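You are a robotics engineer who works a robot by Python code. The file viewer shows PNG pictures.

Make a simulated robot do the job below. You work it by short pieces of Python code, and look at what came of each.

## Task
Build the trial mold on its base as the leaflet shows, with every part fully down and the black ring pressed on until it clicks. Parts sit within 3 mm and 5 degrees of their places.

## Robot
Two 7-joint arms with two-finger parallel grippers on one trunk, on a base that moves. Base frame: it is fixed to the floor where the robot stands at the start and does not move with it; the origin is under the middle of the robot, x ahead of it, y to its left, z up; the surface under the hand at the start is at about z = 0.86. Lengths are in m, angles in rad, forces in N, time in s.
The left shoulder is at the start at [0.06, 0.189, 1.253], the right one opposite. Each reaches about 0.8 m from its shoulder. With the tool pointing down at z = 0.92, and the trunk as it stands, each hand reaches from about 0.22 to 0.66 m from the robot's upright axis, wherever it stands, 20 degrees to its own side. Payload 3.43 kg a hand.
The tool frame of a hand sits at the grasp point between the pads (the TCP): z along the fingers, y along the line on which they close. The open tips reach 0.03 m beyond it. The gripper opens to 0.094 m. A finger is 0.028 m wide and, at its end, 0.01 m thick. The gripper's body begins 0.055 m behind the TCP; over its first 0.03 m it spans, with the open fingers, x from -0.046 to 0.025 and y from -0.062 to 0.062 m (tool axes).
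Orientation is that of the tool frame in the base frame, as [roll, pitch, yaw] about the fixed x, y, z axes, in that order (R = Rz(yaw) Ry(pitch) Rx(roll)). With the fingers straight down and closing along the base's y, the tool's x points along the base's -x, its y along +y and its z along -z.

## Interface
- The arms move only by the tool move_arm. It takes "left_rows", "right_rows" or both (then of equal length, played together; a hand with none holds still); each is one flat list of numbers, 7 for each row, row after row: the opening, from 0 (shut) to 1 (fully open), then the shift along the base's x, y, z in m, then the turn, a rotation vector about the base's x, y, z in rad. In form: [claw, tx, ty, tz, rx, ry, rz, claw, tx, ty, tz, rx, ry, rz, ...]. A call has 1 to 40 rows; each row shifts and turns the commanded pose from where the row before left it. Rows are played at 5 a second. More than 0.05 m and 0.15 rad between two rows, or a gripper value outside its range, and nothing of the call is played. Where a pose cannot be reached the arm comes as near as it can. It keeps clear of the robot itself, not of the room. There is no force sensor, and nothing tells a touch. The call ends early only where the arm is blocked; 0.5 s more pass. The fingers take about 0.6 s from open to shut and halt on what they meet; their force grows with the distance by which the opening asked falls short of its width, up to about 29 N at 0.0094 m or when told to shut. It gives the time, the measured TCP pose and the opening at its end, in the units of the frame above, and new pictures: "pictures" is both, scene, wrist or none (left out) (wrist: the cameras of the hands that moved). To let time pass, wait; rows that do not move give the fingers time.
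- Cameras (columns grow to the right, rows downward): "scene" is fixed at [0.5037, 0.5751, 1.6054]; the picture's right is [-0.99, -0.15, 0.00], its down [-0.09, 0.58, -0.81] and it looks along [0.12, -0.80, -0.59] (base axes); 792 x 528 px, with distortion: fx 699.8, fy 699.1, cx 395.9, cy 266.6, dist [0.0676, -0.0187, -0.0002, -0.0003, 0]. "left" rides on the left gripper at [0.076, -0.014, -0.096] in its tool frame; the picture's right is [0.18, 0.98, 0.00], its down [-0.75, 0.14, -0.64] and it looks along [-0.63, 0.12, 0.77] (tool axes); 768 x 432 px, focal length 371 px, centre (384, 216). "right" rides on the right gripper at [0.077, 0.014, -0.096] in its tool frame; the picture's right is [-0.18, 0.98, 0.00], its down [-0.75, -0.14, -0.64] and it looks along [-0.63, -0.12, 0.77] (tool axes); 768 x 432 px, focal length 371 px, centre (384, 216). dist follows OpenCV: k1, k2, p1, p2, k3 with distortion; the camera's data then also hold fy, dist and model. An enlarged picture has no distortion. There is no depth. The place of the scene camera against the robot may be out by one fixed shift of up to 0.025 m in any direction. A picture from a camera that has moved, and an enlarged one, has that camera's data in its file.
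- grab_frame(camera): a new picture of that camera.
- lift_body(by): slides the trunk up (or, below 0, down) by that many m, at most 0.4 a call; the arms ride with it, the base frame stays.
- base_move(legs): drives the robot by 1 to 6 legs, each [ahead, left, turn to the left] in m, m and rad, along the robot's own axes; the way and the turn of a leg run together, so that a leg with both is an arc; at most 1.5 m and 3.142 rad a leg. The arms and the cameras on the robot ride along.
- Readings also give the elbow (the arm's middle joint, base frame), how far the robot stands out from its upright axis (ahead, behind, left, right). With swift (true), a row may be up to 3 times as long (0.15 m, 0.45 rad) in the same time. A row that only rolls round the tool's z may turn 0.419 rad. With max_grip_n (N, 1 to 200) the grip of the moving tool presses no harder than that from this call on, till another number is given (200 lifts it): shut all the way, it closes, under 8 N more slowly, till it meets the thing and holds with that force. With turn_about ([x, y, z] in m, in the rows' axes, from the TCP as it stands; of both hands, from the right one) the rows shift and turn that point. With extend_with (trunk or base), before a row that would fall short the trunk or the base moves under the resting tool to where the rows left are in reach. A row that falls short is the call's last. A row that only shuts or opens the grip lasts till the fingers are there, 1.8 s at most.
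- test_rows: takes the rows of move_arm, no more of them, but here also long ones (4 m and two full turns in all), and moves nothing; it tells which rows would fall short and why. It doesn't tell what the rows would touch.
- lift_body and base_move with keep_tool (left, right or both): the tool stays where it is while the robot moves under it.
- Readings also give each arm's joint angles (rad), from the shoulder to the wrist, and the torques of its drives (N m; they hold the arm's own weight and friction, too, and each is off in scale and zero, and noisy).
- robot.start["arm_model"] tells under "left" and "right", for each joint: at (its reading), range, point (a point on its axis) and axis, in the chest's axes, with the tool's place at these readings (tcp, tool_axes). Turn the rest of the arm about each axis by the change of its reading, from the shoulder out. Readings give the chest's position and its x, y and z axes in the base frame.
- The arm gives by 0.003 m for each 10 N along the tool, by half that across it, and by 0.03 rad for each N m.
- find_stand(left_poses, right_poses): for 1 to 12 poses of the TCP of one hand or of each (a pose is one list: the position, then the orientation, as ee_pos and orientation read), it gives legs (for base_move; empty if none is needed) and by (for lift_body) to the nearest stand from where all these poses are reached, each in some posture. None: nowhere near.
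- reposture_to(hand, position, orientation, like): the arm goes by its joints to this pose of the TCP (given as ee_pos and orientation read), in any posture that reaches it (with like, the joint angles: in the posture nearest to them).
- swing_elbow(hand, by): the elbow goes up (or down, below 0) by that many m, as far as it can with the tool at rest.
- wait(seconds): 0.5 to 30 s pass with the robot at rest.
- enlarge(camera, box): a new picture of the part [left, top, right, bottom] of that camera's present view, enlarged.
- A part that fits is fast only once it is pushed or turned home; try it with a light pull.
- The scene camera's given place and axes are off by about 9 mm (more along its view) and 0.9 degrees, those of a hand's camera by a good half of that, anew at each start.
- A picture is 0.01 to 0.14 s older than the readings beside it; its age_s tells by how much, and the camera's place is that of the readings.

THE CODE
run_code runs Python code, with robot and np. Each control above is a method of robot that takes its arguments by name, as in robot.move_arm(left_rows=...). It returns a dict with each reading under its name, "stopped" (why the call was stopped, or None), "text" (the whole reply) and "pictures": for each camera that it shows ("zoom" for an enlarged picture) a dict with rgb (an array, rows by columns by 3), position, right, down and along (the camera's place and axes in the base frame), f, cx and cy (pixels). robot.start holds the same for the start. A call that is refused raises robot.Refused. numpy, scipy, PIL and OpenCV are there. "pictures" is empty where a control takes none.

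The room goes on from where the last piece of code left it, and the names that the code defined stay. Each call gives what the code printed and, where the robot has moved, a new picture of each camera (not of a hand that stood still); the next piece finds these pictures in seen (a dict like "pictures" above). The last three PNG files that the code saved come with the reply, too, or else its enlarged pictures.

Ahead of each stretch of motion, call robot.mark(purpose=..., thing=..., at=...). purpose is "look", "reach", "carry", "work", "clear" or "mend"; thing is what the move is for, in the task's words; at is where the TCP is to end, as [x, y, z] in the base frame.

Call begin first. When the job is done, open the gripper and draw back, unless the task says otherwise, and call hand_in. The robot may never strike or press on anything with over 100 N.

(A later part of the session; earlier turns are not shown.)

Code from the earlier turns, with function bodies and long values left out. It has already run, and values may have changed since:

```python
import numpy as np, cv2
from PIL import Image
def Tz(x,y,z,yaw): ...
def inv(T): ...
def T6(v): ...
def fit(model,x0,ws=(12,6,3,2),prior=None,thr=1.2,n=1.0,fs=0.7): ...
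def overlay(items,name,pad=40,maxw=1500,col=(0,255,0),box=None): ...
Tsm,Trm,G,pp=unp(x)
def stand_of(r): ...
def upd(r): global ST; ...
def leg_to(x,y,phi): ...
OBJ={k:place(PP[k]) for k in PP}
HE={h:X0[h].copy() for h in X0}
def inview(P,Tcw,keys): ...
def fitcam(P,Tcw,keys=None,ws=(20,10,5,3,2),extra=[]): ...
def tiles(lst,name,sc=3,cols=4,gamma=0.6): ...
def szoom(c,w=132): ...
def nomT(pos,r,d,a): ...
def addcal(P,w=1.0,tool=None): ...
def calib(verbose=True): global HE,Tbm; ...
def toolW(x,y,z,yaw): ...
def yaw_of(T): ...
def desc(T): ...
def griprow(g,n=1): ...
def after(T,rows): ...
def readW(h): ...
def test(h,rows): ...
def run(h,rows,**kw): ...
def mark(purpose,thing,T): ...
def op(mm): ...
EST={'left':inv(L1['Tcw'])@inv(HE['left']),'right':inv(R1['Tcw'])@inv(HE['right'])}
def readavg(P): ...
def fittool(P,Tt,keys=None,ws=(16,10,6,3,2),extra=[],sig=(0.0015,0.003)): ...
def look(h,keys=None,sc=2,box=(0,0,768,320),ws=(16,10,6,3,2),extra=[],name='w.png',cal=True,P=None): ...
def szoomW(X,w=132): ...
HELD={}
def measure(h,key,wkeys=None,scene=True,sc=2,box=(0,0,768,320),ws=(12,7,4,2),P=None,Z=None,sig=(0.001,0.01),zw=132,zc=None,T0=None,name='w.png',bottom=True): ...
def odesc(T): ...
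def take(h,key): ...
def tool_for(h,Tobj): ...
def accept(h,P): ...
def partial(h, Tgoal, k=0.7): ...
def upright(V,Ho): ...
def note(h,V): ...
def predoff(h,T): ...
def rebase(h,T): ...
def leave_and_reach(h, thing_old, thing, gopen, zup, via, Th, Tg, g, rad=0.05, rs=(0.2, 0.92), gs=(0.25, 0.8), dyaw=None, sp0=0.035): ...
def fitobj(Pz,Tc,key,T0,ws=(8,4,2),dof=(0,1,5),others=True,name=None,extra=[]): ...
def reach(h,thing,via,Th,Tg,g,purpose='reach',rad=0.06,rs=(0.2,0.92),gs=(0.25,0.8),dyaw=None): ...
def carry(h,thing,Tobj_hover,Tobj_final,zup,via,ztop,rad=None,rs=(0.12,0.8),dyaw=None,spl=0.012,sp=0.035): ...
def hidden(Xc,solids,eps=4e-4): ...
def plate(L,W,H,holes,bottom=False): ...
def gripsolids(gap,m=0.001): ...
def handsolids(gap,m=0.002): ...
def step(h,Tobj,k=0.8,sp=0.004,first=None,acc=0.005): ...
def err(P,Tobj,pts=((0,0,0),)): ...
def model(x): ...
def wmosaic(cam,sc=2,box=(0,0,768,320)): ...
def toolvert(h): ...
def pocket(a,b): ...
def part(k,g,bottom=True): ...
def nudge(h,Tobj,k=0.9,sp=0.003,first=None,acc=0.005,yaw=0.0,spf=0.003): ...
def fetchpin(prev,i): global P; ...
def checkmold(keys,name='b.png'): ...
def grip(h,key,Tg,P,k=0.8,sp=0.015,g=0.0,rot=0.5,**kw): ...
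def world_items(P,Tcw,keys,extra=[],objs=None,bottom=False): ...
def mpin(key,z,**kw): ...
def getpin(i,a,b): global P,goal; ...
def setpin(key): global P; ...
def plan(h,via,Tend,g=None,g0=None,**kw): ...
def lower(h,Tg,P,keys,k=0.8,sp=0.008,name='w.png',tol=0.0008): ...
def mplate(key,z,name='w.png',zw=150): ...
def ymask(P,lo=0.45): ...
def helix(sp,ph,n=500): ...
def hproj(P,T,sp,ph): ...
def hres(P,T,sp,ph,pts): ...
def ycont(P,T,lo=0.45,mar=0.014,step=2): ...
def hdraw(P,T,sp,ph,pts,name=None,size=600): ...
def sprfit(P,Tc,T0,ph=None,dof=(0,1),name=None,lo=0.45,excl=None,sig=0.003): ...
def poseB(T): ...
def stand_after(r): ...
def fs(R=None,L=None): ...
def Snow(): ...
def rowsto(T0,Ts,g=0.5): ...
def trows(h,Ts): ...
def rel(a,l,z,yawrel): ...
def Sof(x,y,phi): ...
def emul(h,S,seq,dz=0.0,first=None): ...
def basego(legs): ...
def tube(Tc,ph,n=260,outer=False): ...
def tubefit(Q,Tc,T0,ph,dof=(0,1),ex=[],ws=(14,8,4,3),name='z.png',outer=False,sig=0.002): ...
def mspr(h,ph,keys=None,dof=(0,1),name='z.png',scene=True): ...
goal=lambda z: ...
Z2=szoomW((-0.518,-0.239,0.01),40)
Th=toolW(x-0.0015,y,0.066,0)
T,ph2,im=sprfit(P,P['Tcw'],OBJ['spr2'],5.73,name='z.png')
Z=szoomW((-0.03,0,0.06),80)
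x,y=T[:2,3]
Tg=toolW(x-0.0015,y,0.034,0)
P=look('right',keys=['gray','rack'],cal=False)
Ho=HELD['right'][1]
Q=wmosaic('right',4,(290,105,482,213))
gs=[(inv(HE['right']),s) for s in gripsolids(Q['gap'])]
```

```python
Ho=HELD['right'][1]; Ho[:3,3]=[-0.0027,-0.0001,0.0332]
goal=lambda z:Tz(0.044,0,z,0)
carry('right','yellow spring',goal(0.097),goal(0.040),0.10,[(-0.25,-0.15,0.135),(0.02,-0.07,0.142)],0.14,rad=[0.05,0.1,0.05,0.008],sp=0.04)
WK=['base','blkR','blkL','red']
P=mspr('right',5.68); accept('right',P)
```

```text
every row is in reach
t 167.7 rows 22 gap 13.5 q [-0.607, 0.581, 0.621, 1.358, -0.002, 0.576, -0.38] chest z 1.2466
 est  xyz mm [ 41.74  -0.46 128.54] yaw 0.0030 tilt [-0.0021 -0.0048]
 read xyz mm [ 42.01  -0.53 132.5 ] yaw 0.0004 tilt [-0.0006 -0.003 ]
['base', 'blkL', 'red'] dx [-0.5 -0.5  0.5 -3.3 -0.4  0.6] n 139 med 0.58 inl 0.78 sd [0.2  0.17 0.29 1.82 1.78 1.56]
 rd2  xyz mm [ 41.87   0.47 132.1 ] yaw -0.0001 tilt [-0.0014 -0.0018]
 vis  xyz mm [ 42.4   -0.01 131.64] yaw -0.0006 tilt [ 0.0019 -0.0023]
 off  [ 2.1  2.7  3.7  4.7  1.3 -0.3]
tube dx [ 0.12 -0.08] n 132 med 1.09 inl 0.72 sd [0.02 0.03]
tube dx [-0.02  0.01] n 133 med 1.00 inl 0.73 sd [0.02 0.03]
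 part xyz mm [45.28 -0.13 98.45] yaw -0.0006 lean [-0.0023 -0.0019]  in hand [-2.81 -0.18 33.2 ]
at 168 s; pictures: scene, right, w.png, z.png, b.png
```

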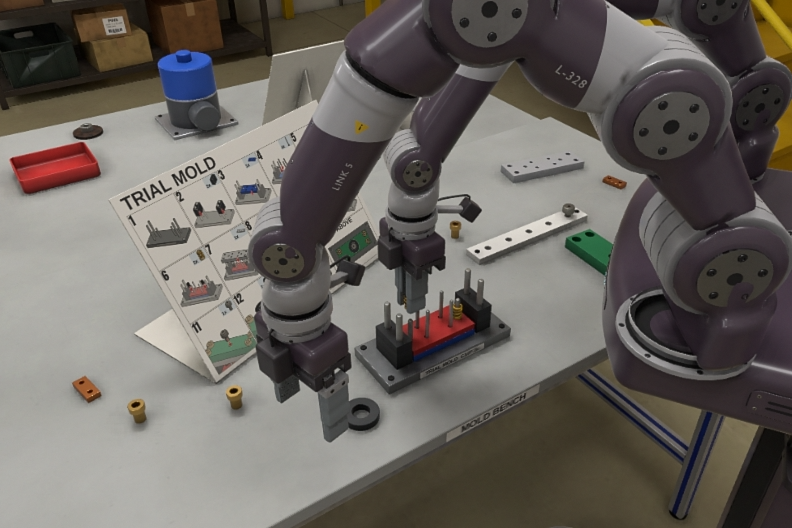

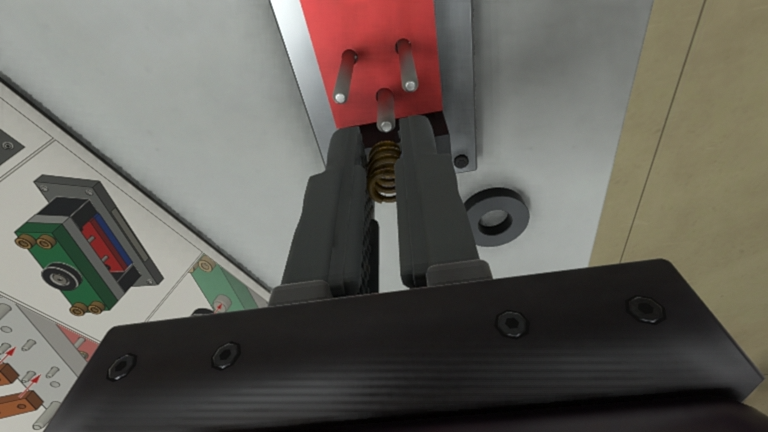

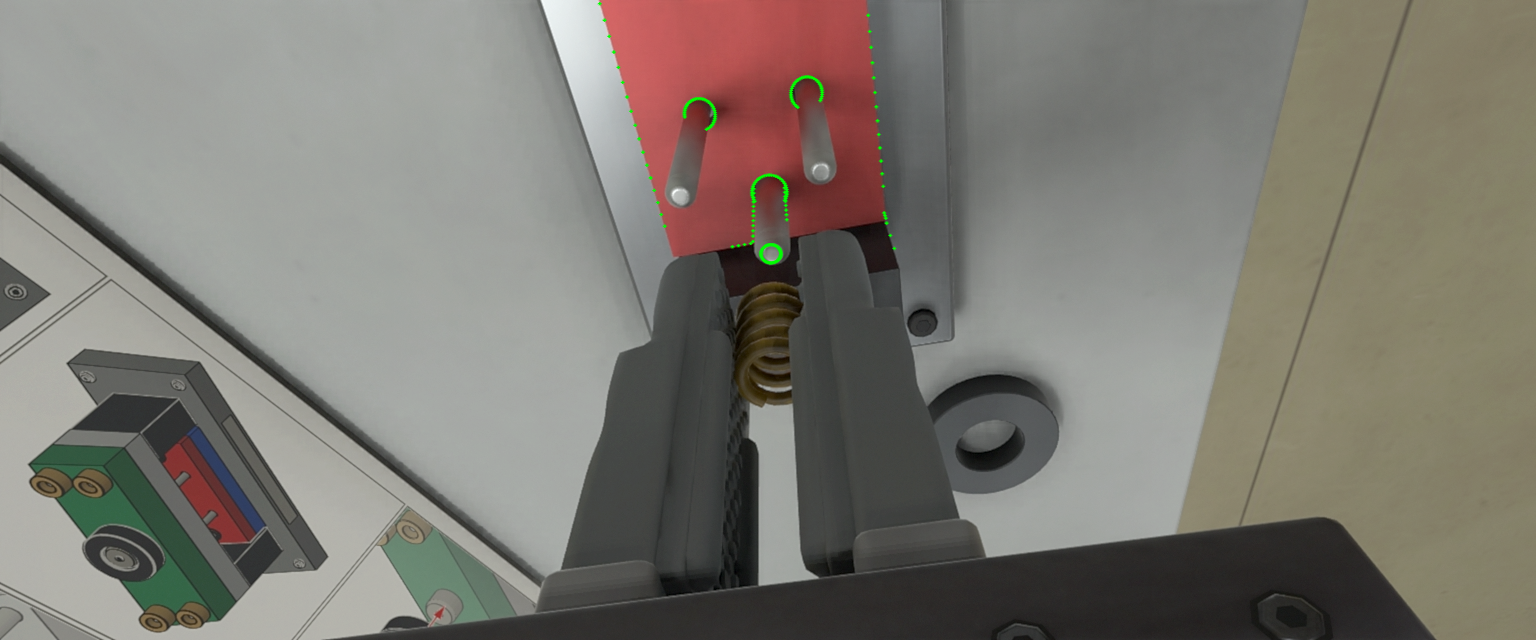

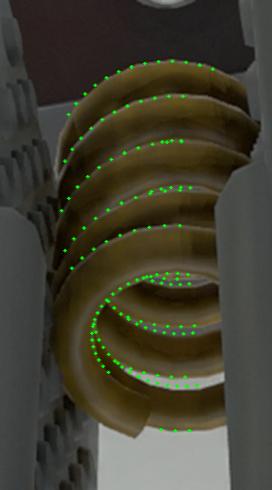

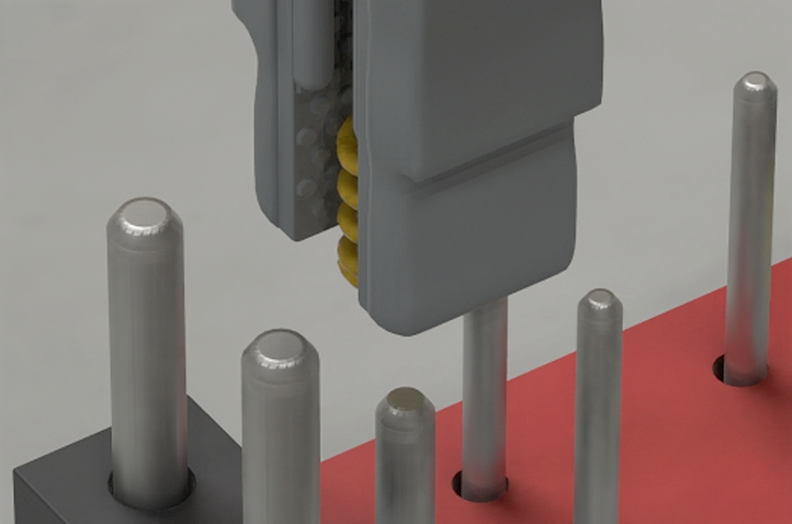

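```python
nudge('right',goal(0.0785),k=0.75,first=0.004,sp=0.008,spf=0.005)
P=mspr('right',5.68); accept('right',P)
if err(P,goal(0.078))<0.0012:
    nudge('right',goal(0.066),k=0.7,first=0.001,sp=0.005,spf=0.002)
    P=mspr('right',5.68); accept('right',P)
```

```text
t 168.8 rows 4 gap 13.5 q [-0.606, 0.63, 0.637, 1.337, -0.002, 0.536, -0.38] chest z 1.2466
 est  xyz mm [ 41.44   0.09 111.69] yaw -0.0006 tilt [ 0.0019 -0.0023]
 read xyz mm [ 40.75  -0.74 110.3 ] yaw 0.0004 tilt [-0.0006 -0.001 ]
['base', 'blkL', 'red'] dx [-1.2 -0.2 -0.1 -0.2 -0.4  0.1] n 92 med 0.32 inl 0.90 sd [0.16 0.15 0.24 1.94 1.93 1.49]
 rd2  xyz mm [ 39.9    0.35 110.19] yaw 0.0001 tilt [-0.0008 -0.0008]
 vis  xyz mm [ 41.09   0.19 110.27] yaw 0.0000 tilt [-0.0006 -0.0012]
 off  [1.8 2.8 2.3 2.2 2.3 0.4]
tube dx [0.22 0.03] n 132 med 0.68 inl 0.72 sd [0.02 0.02]
tube dx [-0. -0.] n 133 med 0.69 inl 0.71 sd [0.02 0.02]
 part xyz mm [44.16  0.03 77.07] yaw 0.0000 lean [-0.0012  0.0006]  in hand [-3.02 -0.15 33.2 ]
t 169.7 rows 3 gap 13.4 q [-0.604, 0.66, 0.641, 1.319, 0.0, 0.52, -0.386] chest z 1.2466
 est  xyz mm [40.99  0.17 99.2 ] yaw 0.0000 tilt [-0.0006 -0.0012]
 read xyz mm [41.17 -1.78 98.6 ] yaw 0.0004 tilt [ 0.0006 -0.001 ]
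['base', 'blkL', 'red'] dx [-0.2  1.1  0.1 -0.2 -0.1 -0.6] n 87 med 0.41 inl 0.89 sd [0.14 0.13 0.22 1.95 1.92 1.52]
 rd2  xyz mm [40.98 -1.15 99.29] yaw 0.0002 tilt [-0.0004 -0.0008]
 vis  xyz mm [41.18 -0.02 99.23] yaw 0.0008 tilt [-0.0002 -0.001 ]
 off  [2.  2.6 2.3 2.6 2.6 1.1]
tube dx [-0.07  0.04] n 131 med 0.66 inl 0.75 sd [0.02 0.02]
tube dx [0.01 0.  ] n 131 med 0.69 inl 0.79 sd [0.02 0.02]
 part xyz mm [44.17 -0.13 66.04] yaw 0.0008 lean [-0.001   0.0002]  in hand [-2.96 -0.11 33.2 ]
at 170 s; pictures: scene, right, w.png, z.png, b.png
```

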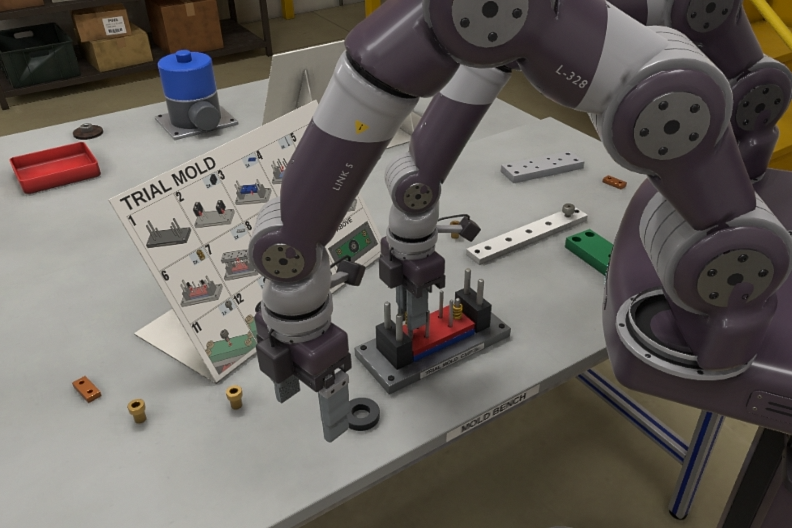

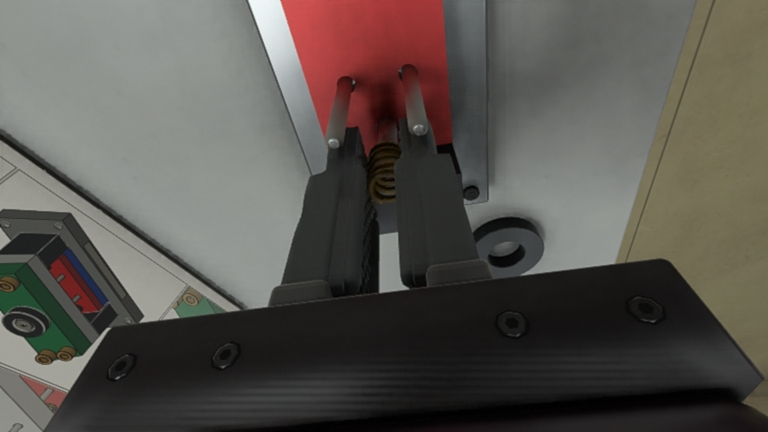

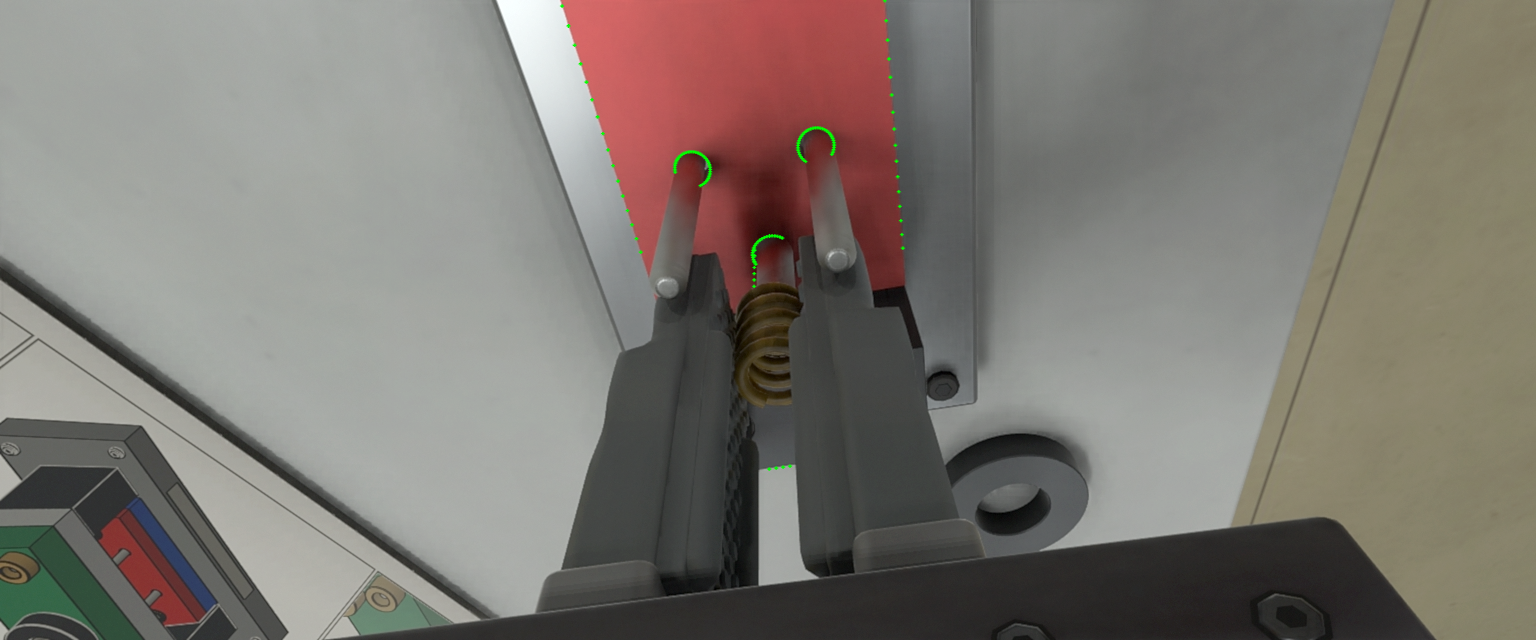

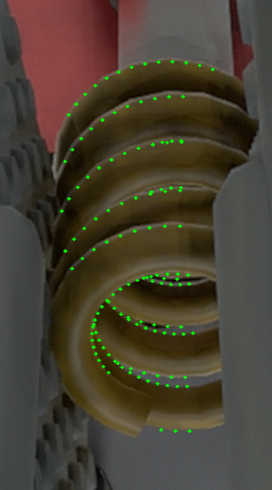

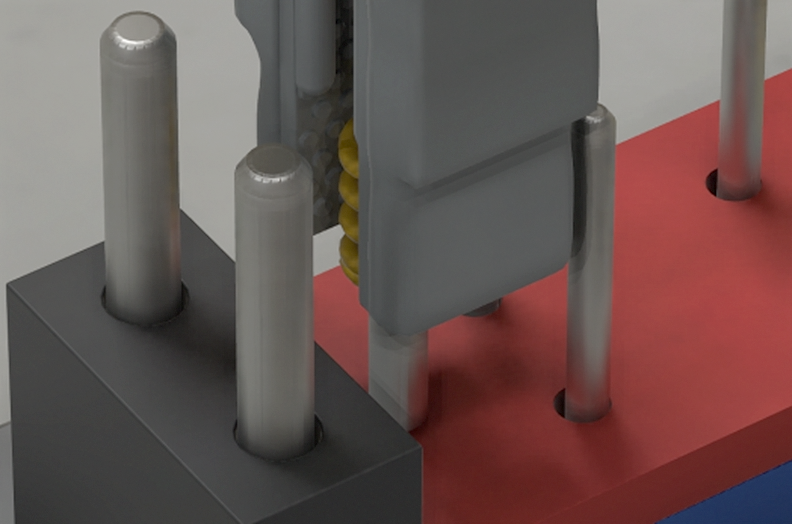

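```python
nudge('right',goal(0.040),k=0.3,sp=0.010)
P=mspr('right',5.68); accept('right',P)
```

```text
t 170.8 rows 4 gap 13.4 q [-0.607, 0.726, 0.653, 1.283, -0.003, 0.478, -0.379] chest z 1.2467
 est  xyz mm [41.13  0.02 73.2 ] yaw 0.0008 tilt [-0.0002 -0.001 ]
 read xyz mm [40.28 -0.06 73.6 ] yaw 0.0004 tilt [-0.0006 -0.001 ]
['base', 'blkL', 'red'] dx [-1.  -0.1 -0.1 -1.6 -1.3  0.5] n 99 med 0.49 inl 0.76 sd [0.1  0.06 0.14 1.63 1.78 1.5 ]
 rd2  xyz mm [39.8   0.63 73.38] yaw -0.0001 tilt [-0.0015 -0.    ]
 vis  xyz mm [40.77  0.57 73.53] yaw -0.0006 tilt [ 0.0001 -0.0013]
 off  [ 1.6  3.2  2.6  3.   2.2 -0.3]
tube dx [-0.33  0.08] n 108 med 0.71 inl 0.80 sd [0.02 0.03]
tube dx [-0.  0.] n 110 med 0.69 inl 0.77 sd [0.02 0.03]
 part xyz mm [43.45  0.55 40.33] yaw -0.0006 lean [-0.0013 -0.0001]  in hand [-2.63 -0.02 33.2 ]
at 171 s; pictures: scene, right, w.png, z.png, b.png
```

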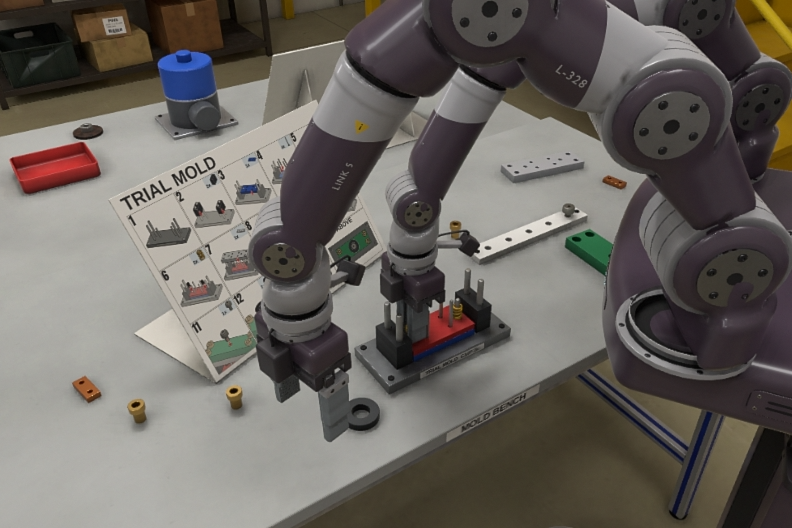

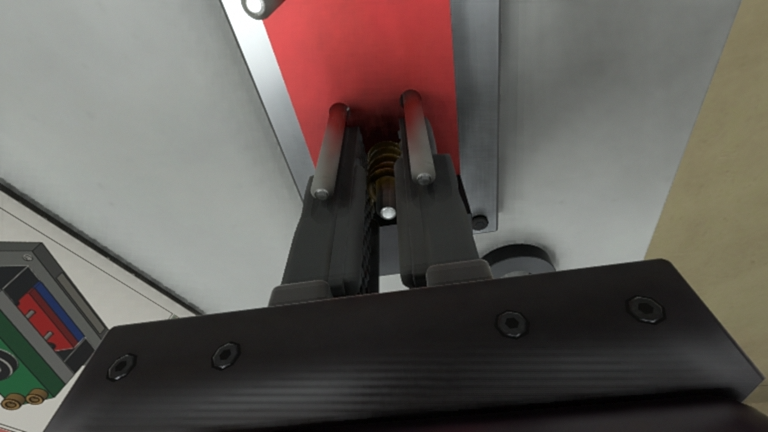

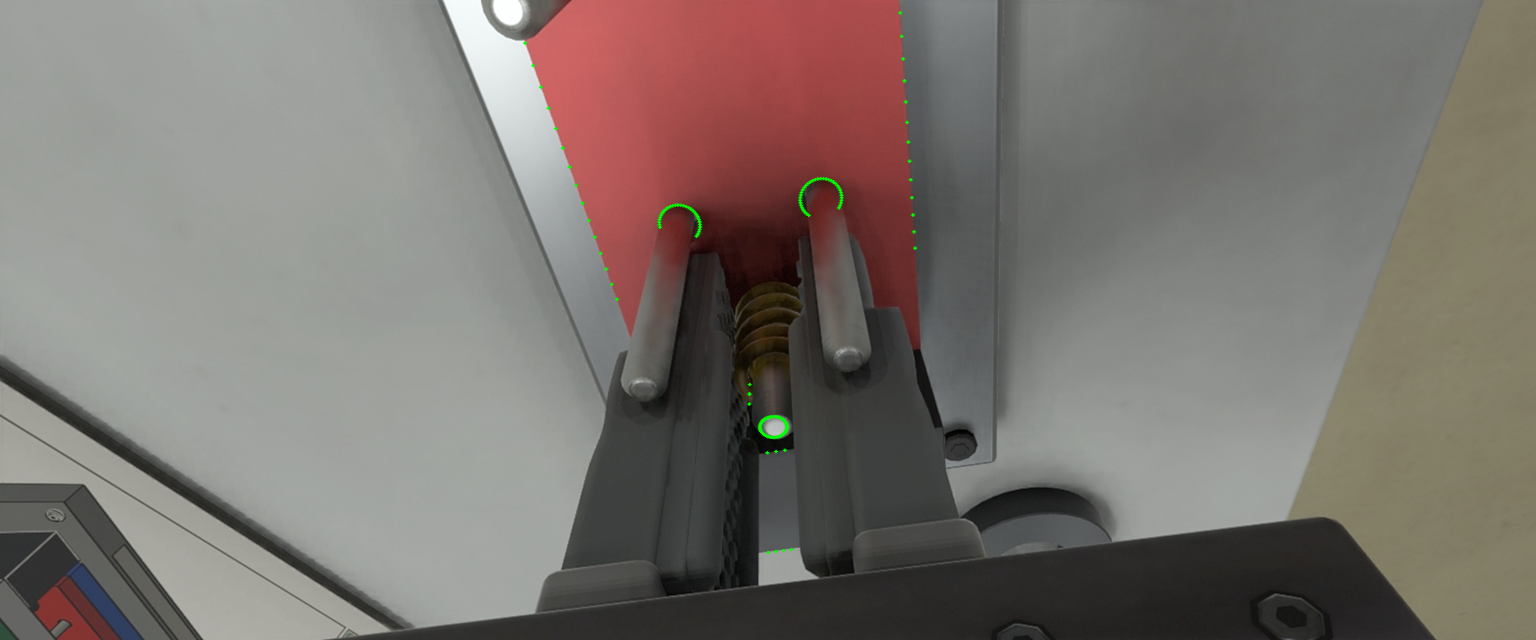

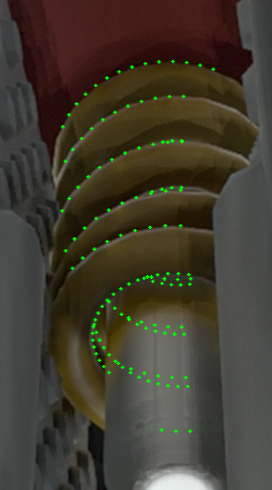

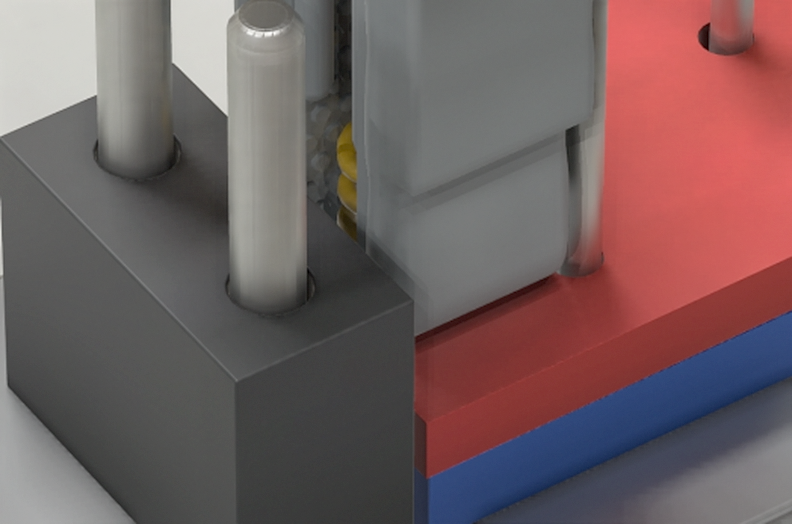

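```python
HELD.pop('right'); OBJ['spr2']=Tz(0.044,0,0.040,0)
x,y=OBJ['gray'][:2,3]; yw=np.arctan2(OBJ['gray'][1,0],OBJ['gray'][0,0]); Tg=toolW(x,y,0.0312,yw); Th=toolW(x,y,0.062,yw)
leave_and_reach('right','yellow spring','gray plate',op(40),0.17,[(-0.2,-0.12,0.17),(x,y,0.11)],Th,Tg,op(76),rad=[0.02,0.1,0.04],sp0=0.028)
P=look('right',keys=['gray'],cal=False); note('right',P['V'])
Z=checkmold(['red','pin0','pin1','pin2','pin3'])
```

```text
every row is in reach
t 171.4 rows 1 gap 40.4 q [-0.607, 0.731, 0.653, 1.278, -0.003, 0.478, -0.375] chest z 1.2466
 est  xyz mm [40.77  0.57 73.53] yaw -0.0006 tilt [ 0.0001 -0.0013]
 read xyz mm [41.67  0.45 73.6 ] yaw 0.0004 tilt [-0.0006 -0.001 ]
t 176.8 rows 21 gap 76.5 q [0.937, 1.143, 0.36, 0.836, 0.0, 0.801, -1.717] chest z 1.2467
 est  xyz mm [-536.22 -336.25   63.19] yaw -0.2075 tilt [0.0019 0.002 ]
 read xyz mm [-536.12 -335.43   60.9 ] yaw -0.2056 tilt [-0.0006  0.0001]
['gray'] dx [-0.8 -0.2 -0.2  0.5 -0.1  1.2] n 308 med 0.59 inl 0.82 sd [0.06 0.08 0.15 1.67 1.32 0.59]
 rd2  xyz mm [-536.29 -334.54   60.06] yaw -0.2060 tilt [-0.0003  0.0007]
 vis  xyz mm [-535.56 -334.86   60.29] yaw -0.2072 tilt [-0.0008  0.0008]
 off  [ 2.3  4.6 -0.3  0.7  0.4 -0. ]
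red xyz mm [ 0.76 -0.14 30.  ] yaw 0.0004 lean [0. 0.] n 146 med 0.26 inl 0.99 sd [0.06 0.05 1.43]
pin0 xyz mm [ 21.71 -13.85  24.  ] yaw 0.0000 lean [0. 0.] n 73 med 0.16 inl 0.88 sd [0.09 0.12]
pin1 xyz mm [21.98 12.85 24.  ] yaw 0.0000 lean [0. 0.] n 73 med 0.17 inl 0.89 sd [0.09 0.11]
pin2 xyz mm [-22.31 -13.42  24.  ] yaw 0.0000 lean [0. 0.] n 73 med 0.18 inl 0.89 sd [0.09 0.11]
pin3 xyz mm [-21.94  12.7   24.  ] yaw 0.0000 lean [0. 0.] n 72 med 0.26 inl 0.90 sd [0.09 0.11]
at 177 s; pictures: scene, right, w.png, b.png
```

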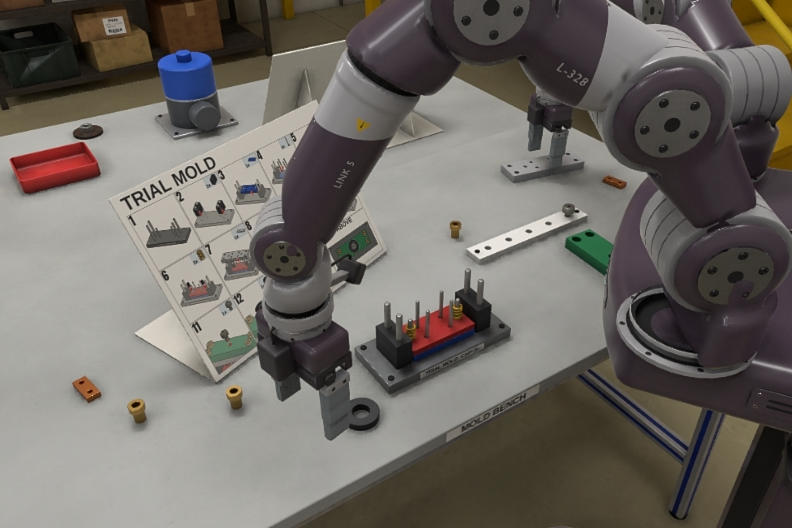

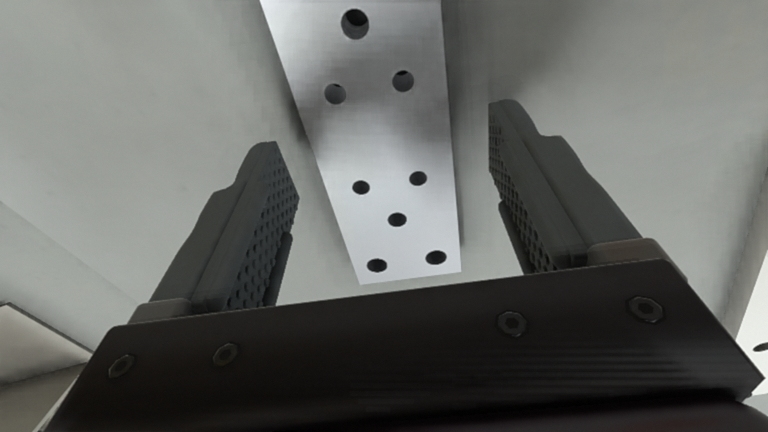

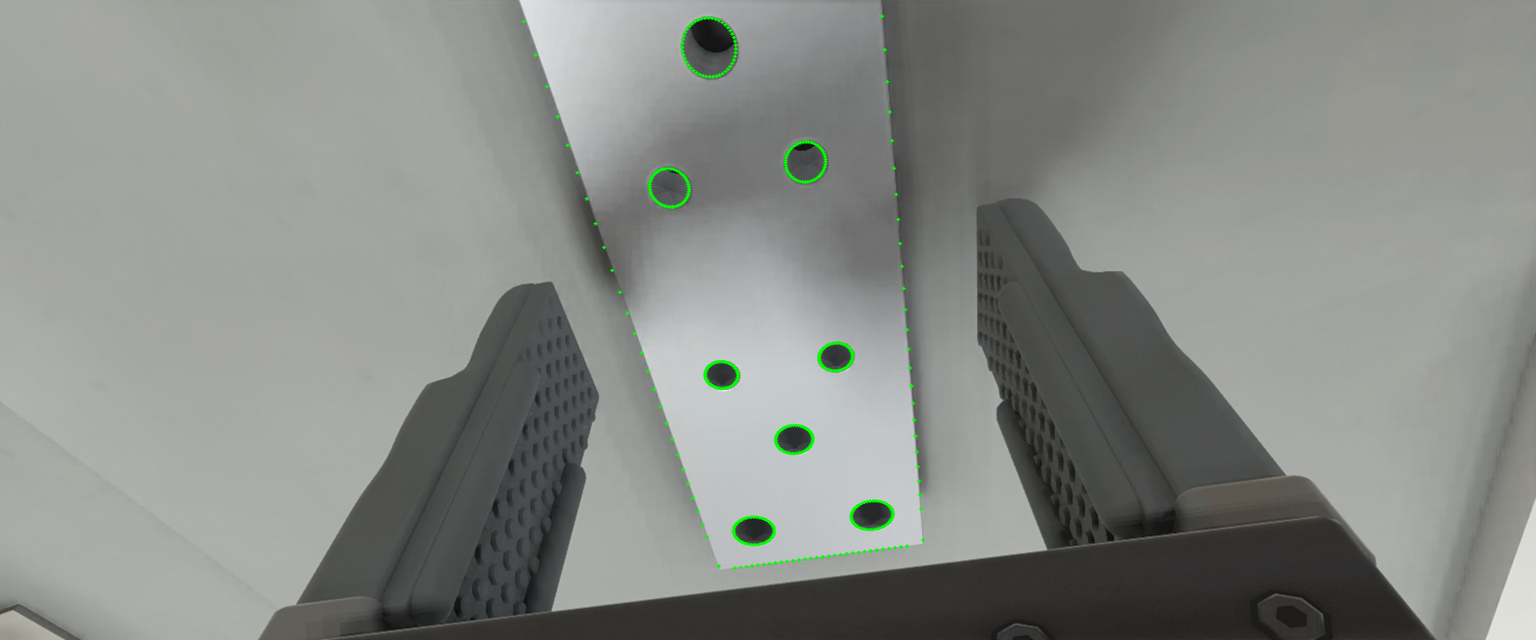

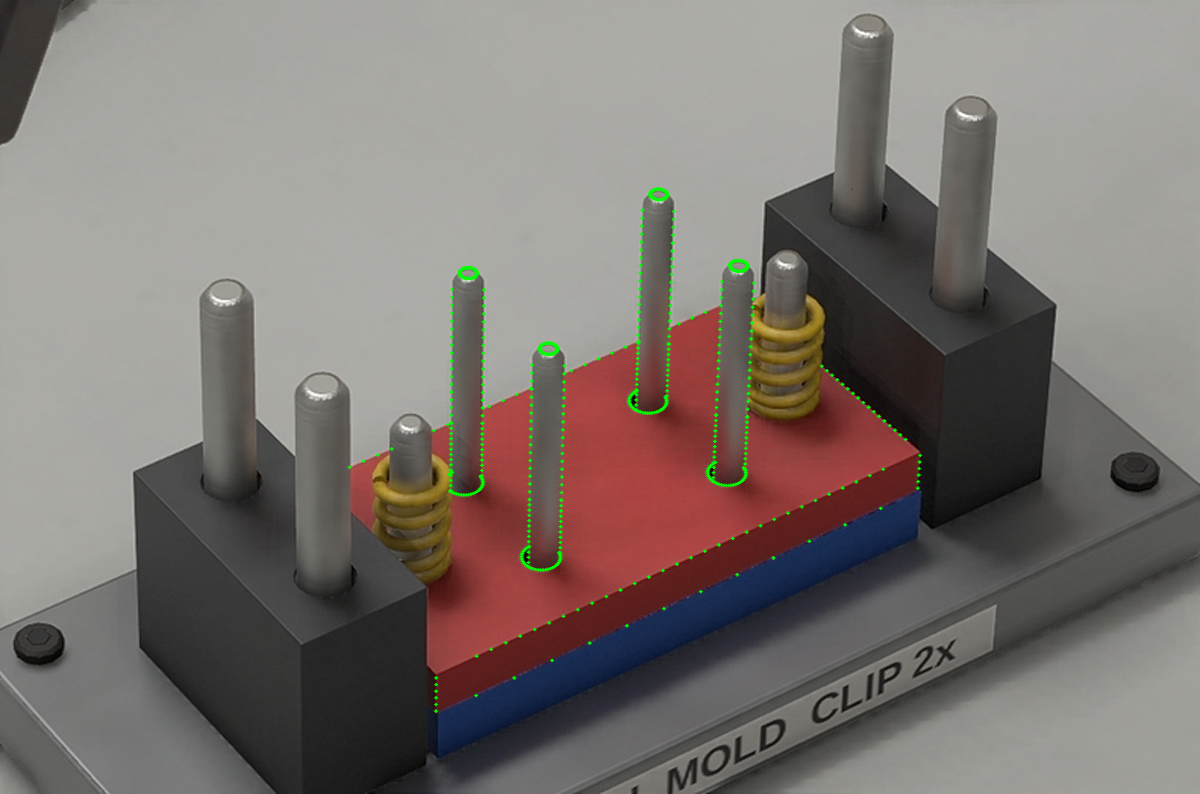

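```python
P=lower('right',Tg,P,['gray'],k=0.85,sp=0.011)
print(ST['right_joint torques'])
z=EST['right'][2,3]; d=(EST['right'][:3,3]-Tg[:3,3])*1000; print(d.round(2))
if z<0.0335 and np.abs(d[:2]).max()<2.5:
    run('right',griprow(0),max_grip_n=200); take('right','gray')
    P=measure('right','gray',wkeys=['rack','orR'],zw=110,sig=(0.001,0.005))
    print(ST['right_joint torques'])
```

```text
t 178.2 rows 5 gap 76.5 q [0.934, 1.229, 0.387, 0.707, 0.0, 0.815, -1.716] chest z 1.2469
 est  xyz mm [-536.21 -336.77   31.2 ] yaw -0.2059 tilt [-0.0004  0.0004]
 read xyz mm [-537.32 -340.11   33.1 ] yaw -0.2056 tilt [ 0.0006 -0.0001]
['gray'] dx [ 0.3  0.1 -0.6 -0.2  0.2 -1.2] n 199 med 0.68 inl 0.73 sd [0.06 0.04 0.1  1.79 1.33 0.69]
 rd2  xyz mm [-536.46 -338.66   33.35] yaw -0.2066 tilt [0.0004 0.0007]
 vis  xyz mm [-536.69 -338.52   33.97] yaw -0.2054 tilt [0.0006 0.0009]
 off  [1.8 2.8 2.5 1.7 0.9 0.5]
[-0.34, -24.41, -8.85, -3.99, -0.08, -0.05, -0.07]
[-0.37 -1.41  2.77]
at 178 s; pictures: scene, right, w.png
```

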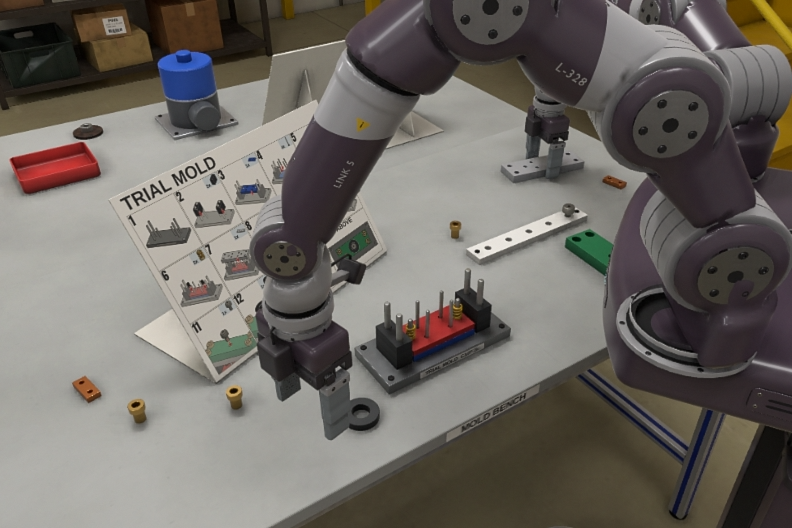

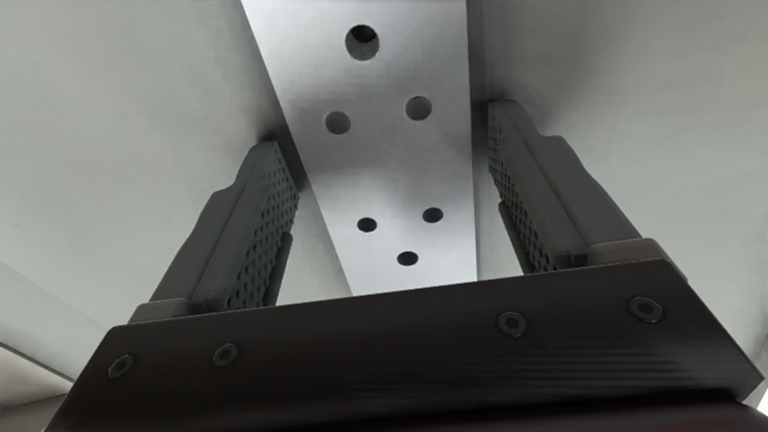

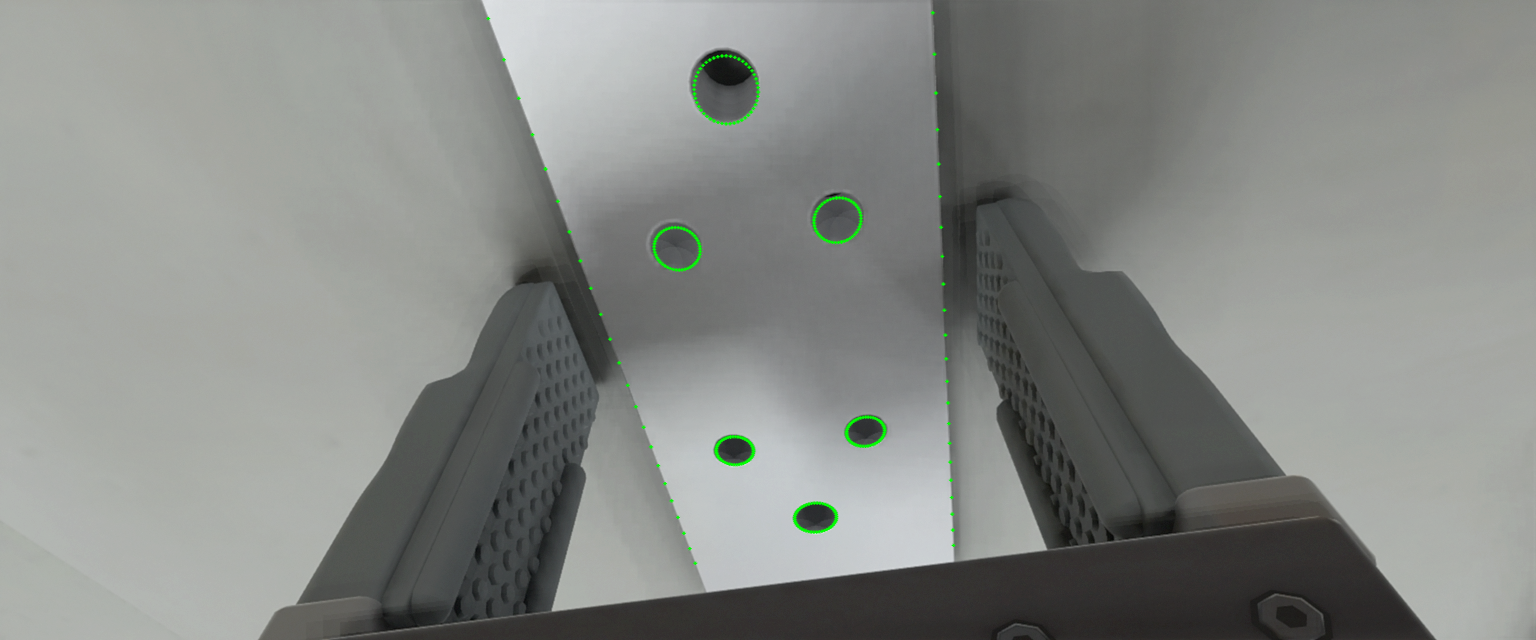

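```python
Te=EST['right'].copy(); Te[:3,3]+=[0.0002,0.0008,-0.0024]
rows=plan('right',[],Te,speeds=[0.004]); print(rows.round(4))
run('right',np.vstack([rows,griprow(0)]),max_grip_n=200); take('right','gray')
P=measure('right','gray',wkeys=['rack','orR'],zw=110,sig=(0.001,0.005))
print(ST['right_joint torques'])
```

```text
[[ 0.8077 -0.0004  0.0007 -0.0024  0.      0.      0.    ]]
t 179.2 rows 2 gap 57.9 q [0.934, 1.234, 0.387, 0.705, 0.0, 0.813, -1.714] chest z 1.2469
 est  xyz mm [-536.49 -337.72   31.57] yaw -0.2054 tilt [0.0006 0.0009]
 read xyz mm [-534.64 -338.74   31.7 ] yaw -0.2056 tilt [0.0047 0.    ]
[] dx [ 0.6 -0.7  0.2  1.2 -0.1 -1.7 -0.3 -0.6  0.1 -2.  -0.3 -0.7] n [186, 303] med 0.19 inl 0.88 sd [0.55 0.83 0.53 2.3  1.58 1.33 0.09 0.05 0.11 2.32 1.49 0.78]
 rd2  xyz mm [-535.38 -337.62   31.19] yaw -0.2068 tilt [0.0031 0.0007]
 vis  xyz mm [-536.13 -338.16   30.96] yaw -0.2050 tilt [0.0019 0.0009]
 part xyz mm [-536.42 -338.02   -0.46] yaw -0.2049 lean [0.0001 0.0007]
 in hand [ 0.27  0.01 31.42]
[-0.61, -25.04, -8.7, -3.46, -0.08, -0.23, -0.05]
at 179 s; pictures: scene, right, w.png
```

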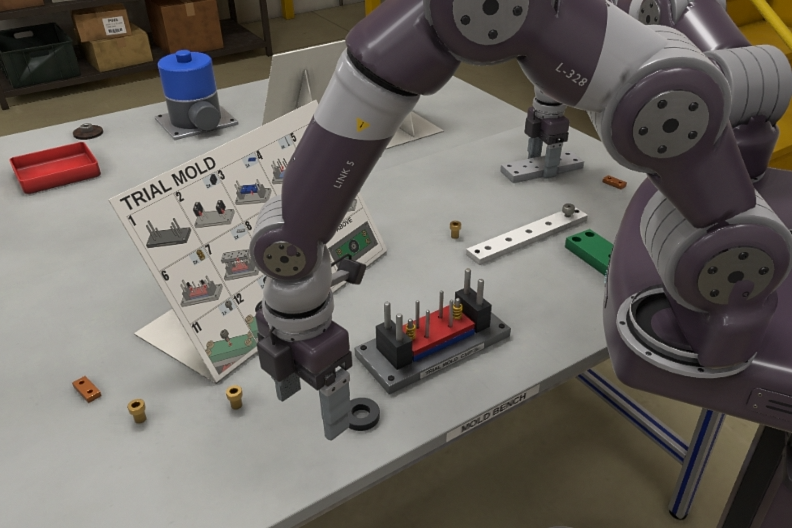

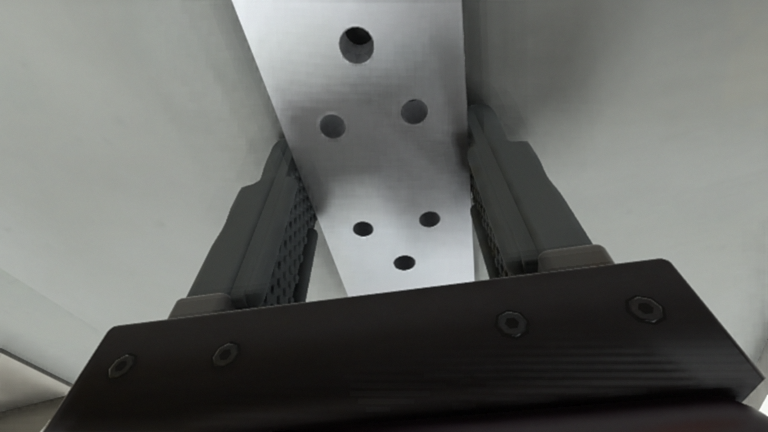

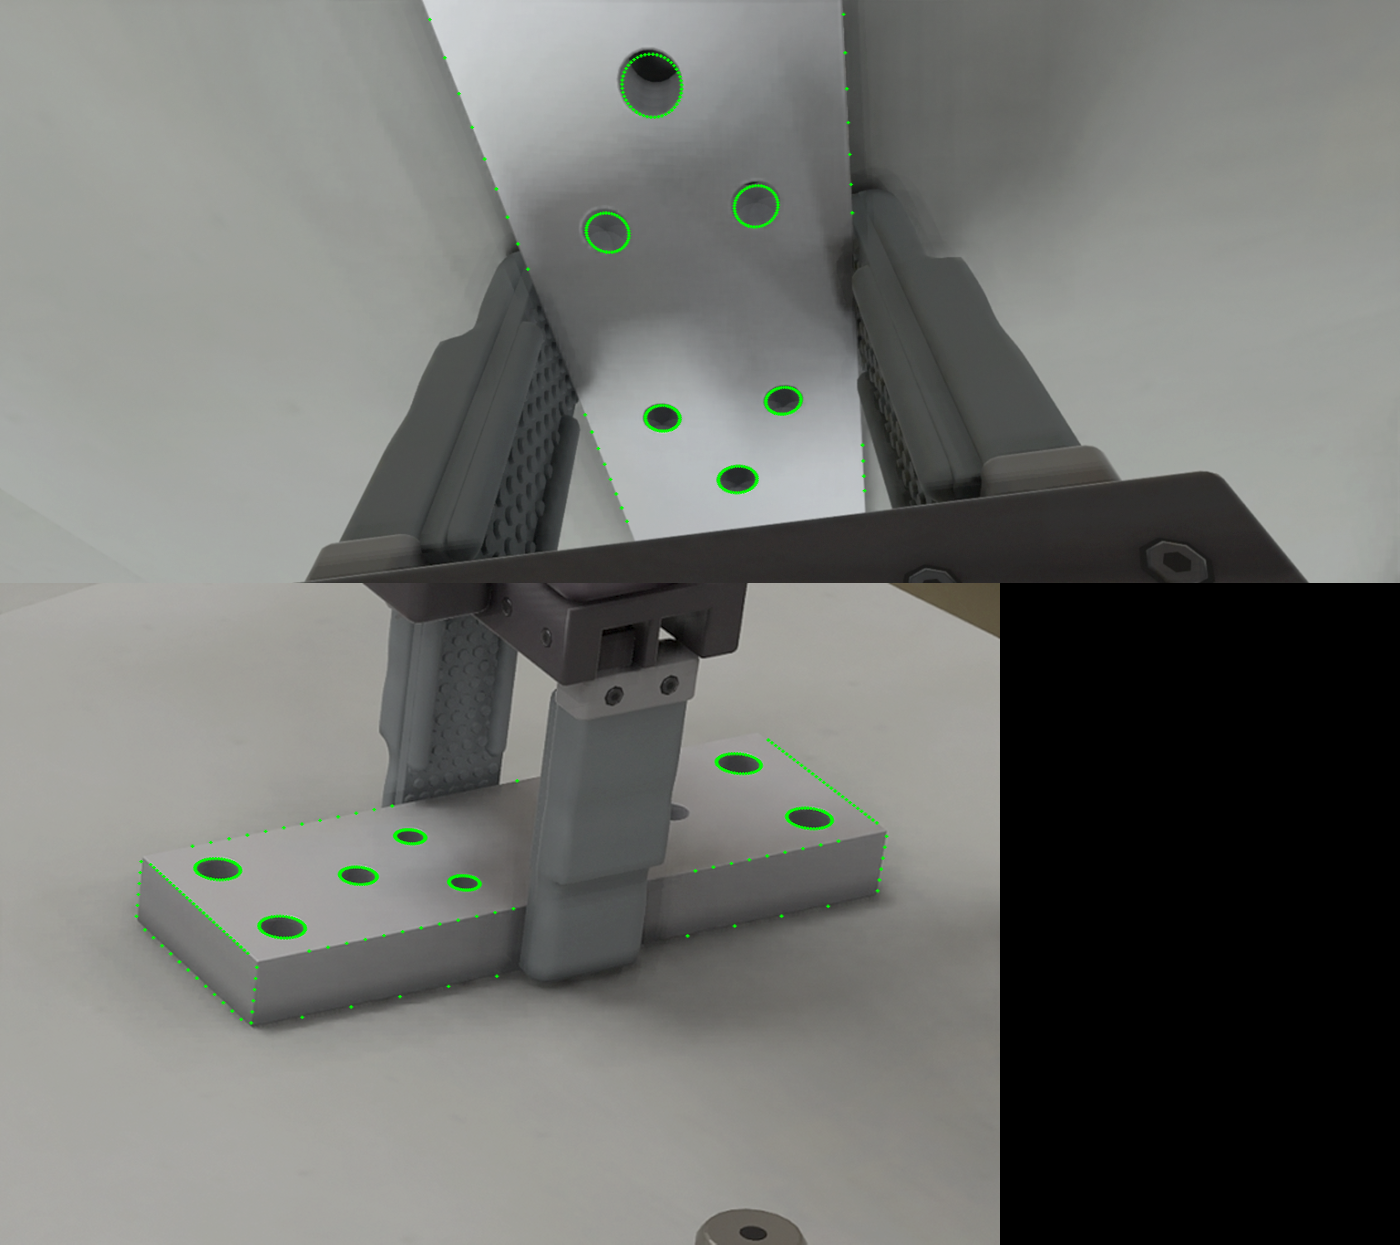

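```python
accept('right',P); Z=P['Z']; V=P['V']; H0=P['Ho']; gs=gripsolids(P['gap'])
def model(x):
    g=dict(G,geh=0.004+x[12],grh=0.0048+x[13],gho=0.0056+x[14],gyH=0.018+x[15]); pr,so=part('gray',g); T=V@T6(x[:6]); Ho=H0@T6(x[6:12]); C=inv(HE['right'])
    return [(P,C@Ho,pr,[(C,s) for s in gs]+[(C@Ho,s) for s in so]),(Z,Tsm@T@Ho,pr,[(Tsm@T,s) for s in gs]+[(Tsm@T@Ho,s) for s in so])]
sg=np.r_[[.0015]*3,[.003]*3,[.001]*3,[.004]*3,[.001]*3,.0003]
x,info=fit(model,np.zeros(16),ws=(6,4,2),prior=lambda x:x/sg); print((x*1000).round(2),info['med'],info['inl'])
G.update(geh=0.004+x[12],grh=0.0048+x[13],gho=0.0056+x[14]); HELD['right']=('gray',H0@T6(x[6:12])); print((HELD['right'][1][:3,3]*1000).round(2))
overlay(model(x)[:1],'z.png',maxw=700)
goal=lambda z:Tz(0,0,z,0)
carry('right','gray plate',goal(0.120),goal(0.063),0.085,[(-0.33,-0.2,0.115),(-0.17,-0.07,0.165)],0.165,rad=[0.04,0.1,0.08,0.012],sp=0.03,spl=0.008)
print(ST['right_joint torques'])
WK=['base','blkR','blkL','red']
P=mplate('gray',0.10,zw=170)
```

```text
[-0.32 -0.2   0.47  0.77  1.07  0.79 -0.46 -0.03  0.54  1.23 -1.01  0.86  0.03 -0.11 -0.1  -0.23] 0.27906999925490983 0.98828125
[ 0.74 -0.01 30.88]
every row is in reach
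t 185.8 rows 27 gap 57.9 q [-0.565, 0.403, 0.721, 1.482, 0.002, 0.538, -0.424] chest z 1.2473
 est  xyz mm [  1.51  -0.42 150.35] yaw -0.0005 tilt [0.0012 0.0003]
 read xyz mm [  2.32  -1.29 151.6 ] yaw 0.0024 tilt [0.0026 0.002 ]
[-0.03, -19.63, -9.18, -3.22, 0.02, -0.05, -0.12]
['base', 'blkL', 'red'] dx [-1.  -0.4  1.1  1.5 -0.  -0.4 -0.1  0.  -0.2  2.2  0.4  0.3] n [0, 0, 14, 209, 273] med 0.30 inl 0.98 sd [0.1  0.17 0.21 1.48 1.26 1.07 0.07 0.04 0.1  1.95 1.42 0.65]
 rd2  xyz mm [  1.13  -0.12 151.49] yaw 0.0019 tilt [0.0021 0.0017]
 vis  xyz mm [  2.16  -0.47 150.37] yaw 0.0023 tilt [0.0006 0.0017]
 part xyz mm [  1.3   -0.46 119.29] yaw 0.0035 lean [-0.0002 -0.0016]
 in hand [ 0.81 -0.01 31.07]
 off  [2.8 2.3 1.9 2.2 2.9 3.6]
at 186 s; pictures: scene, right, z.png, w.png
```

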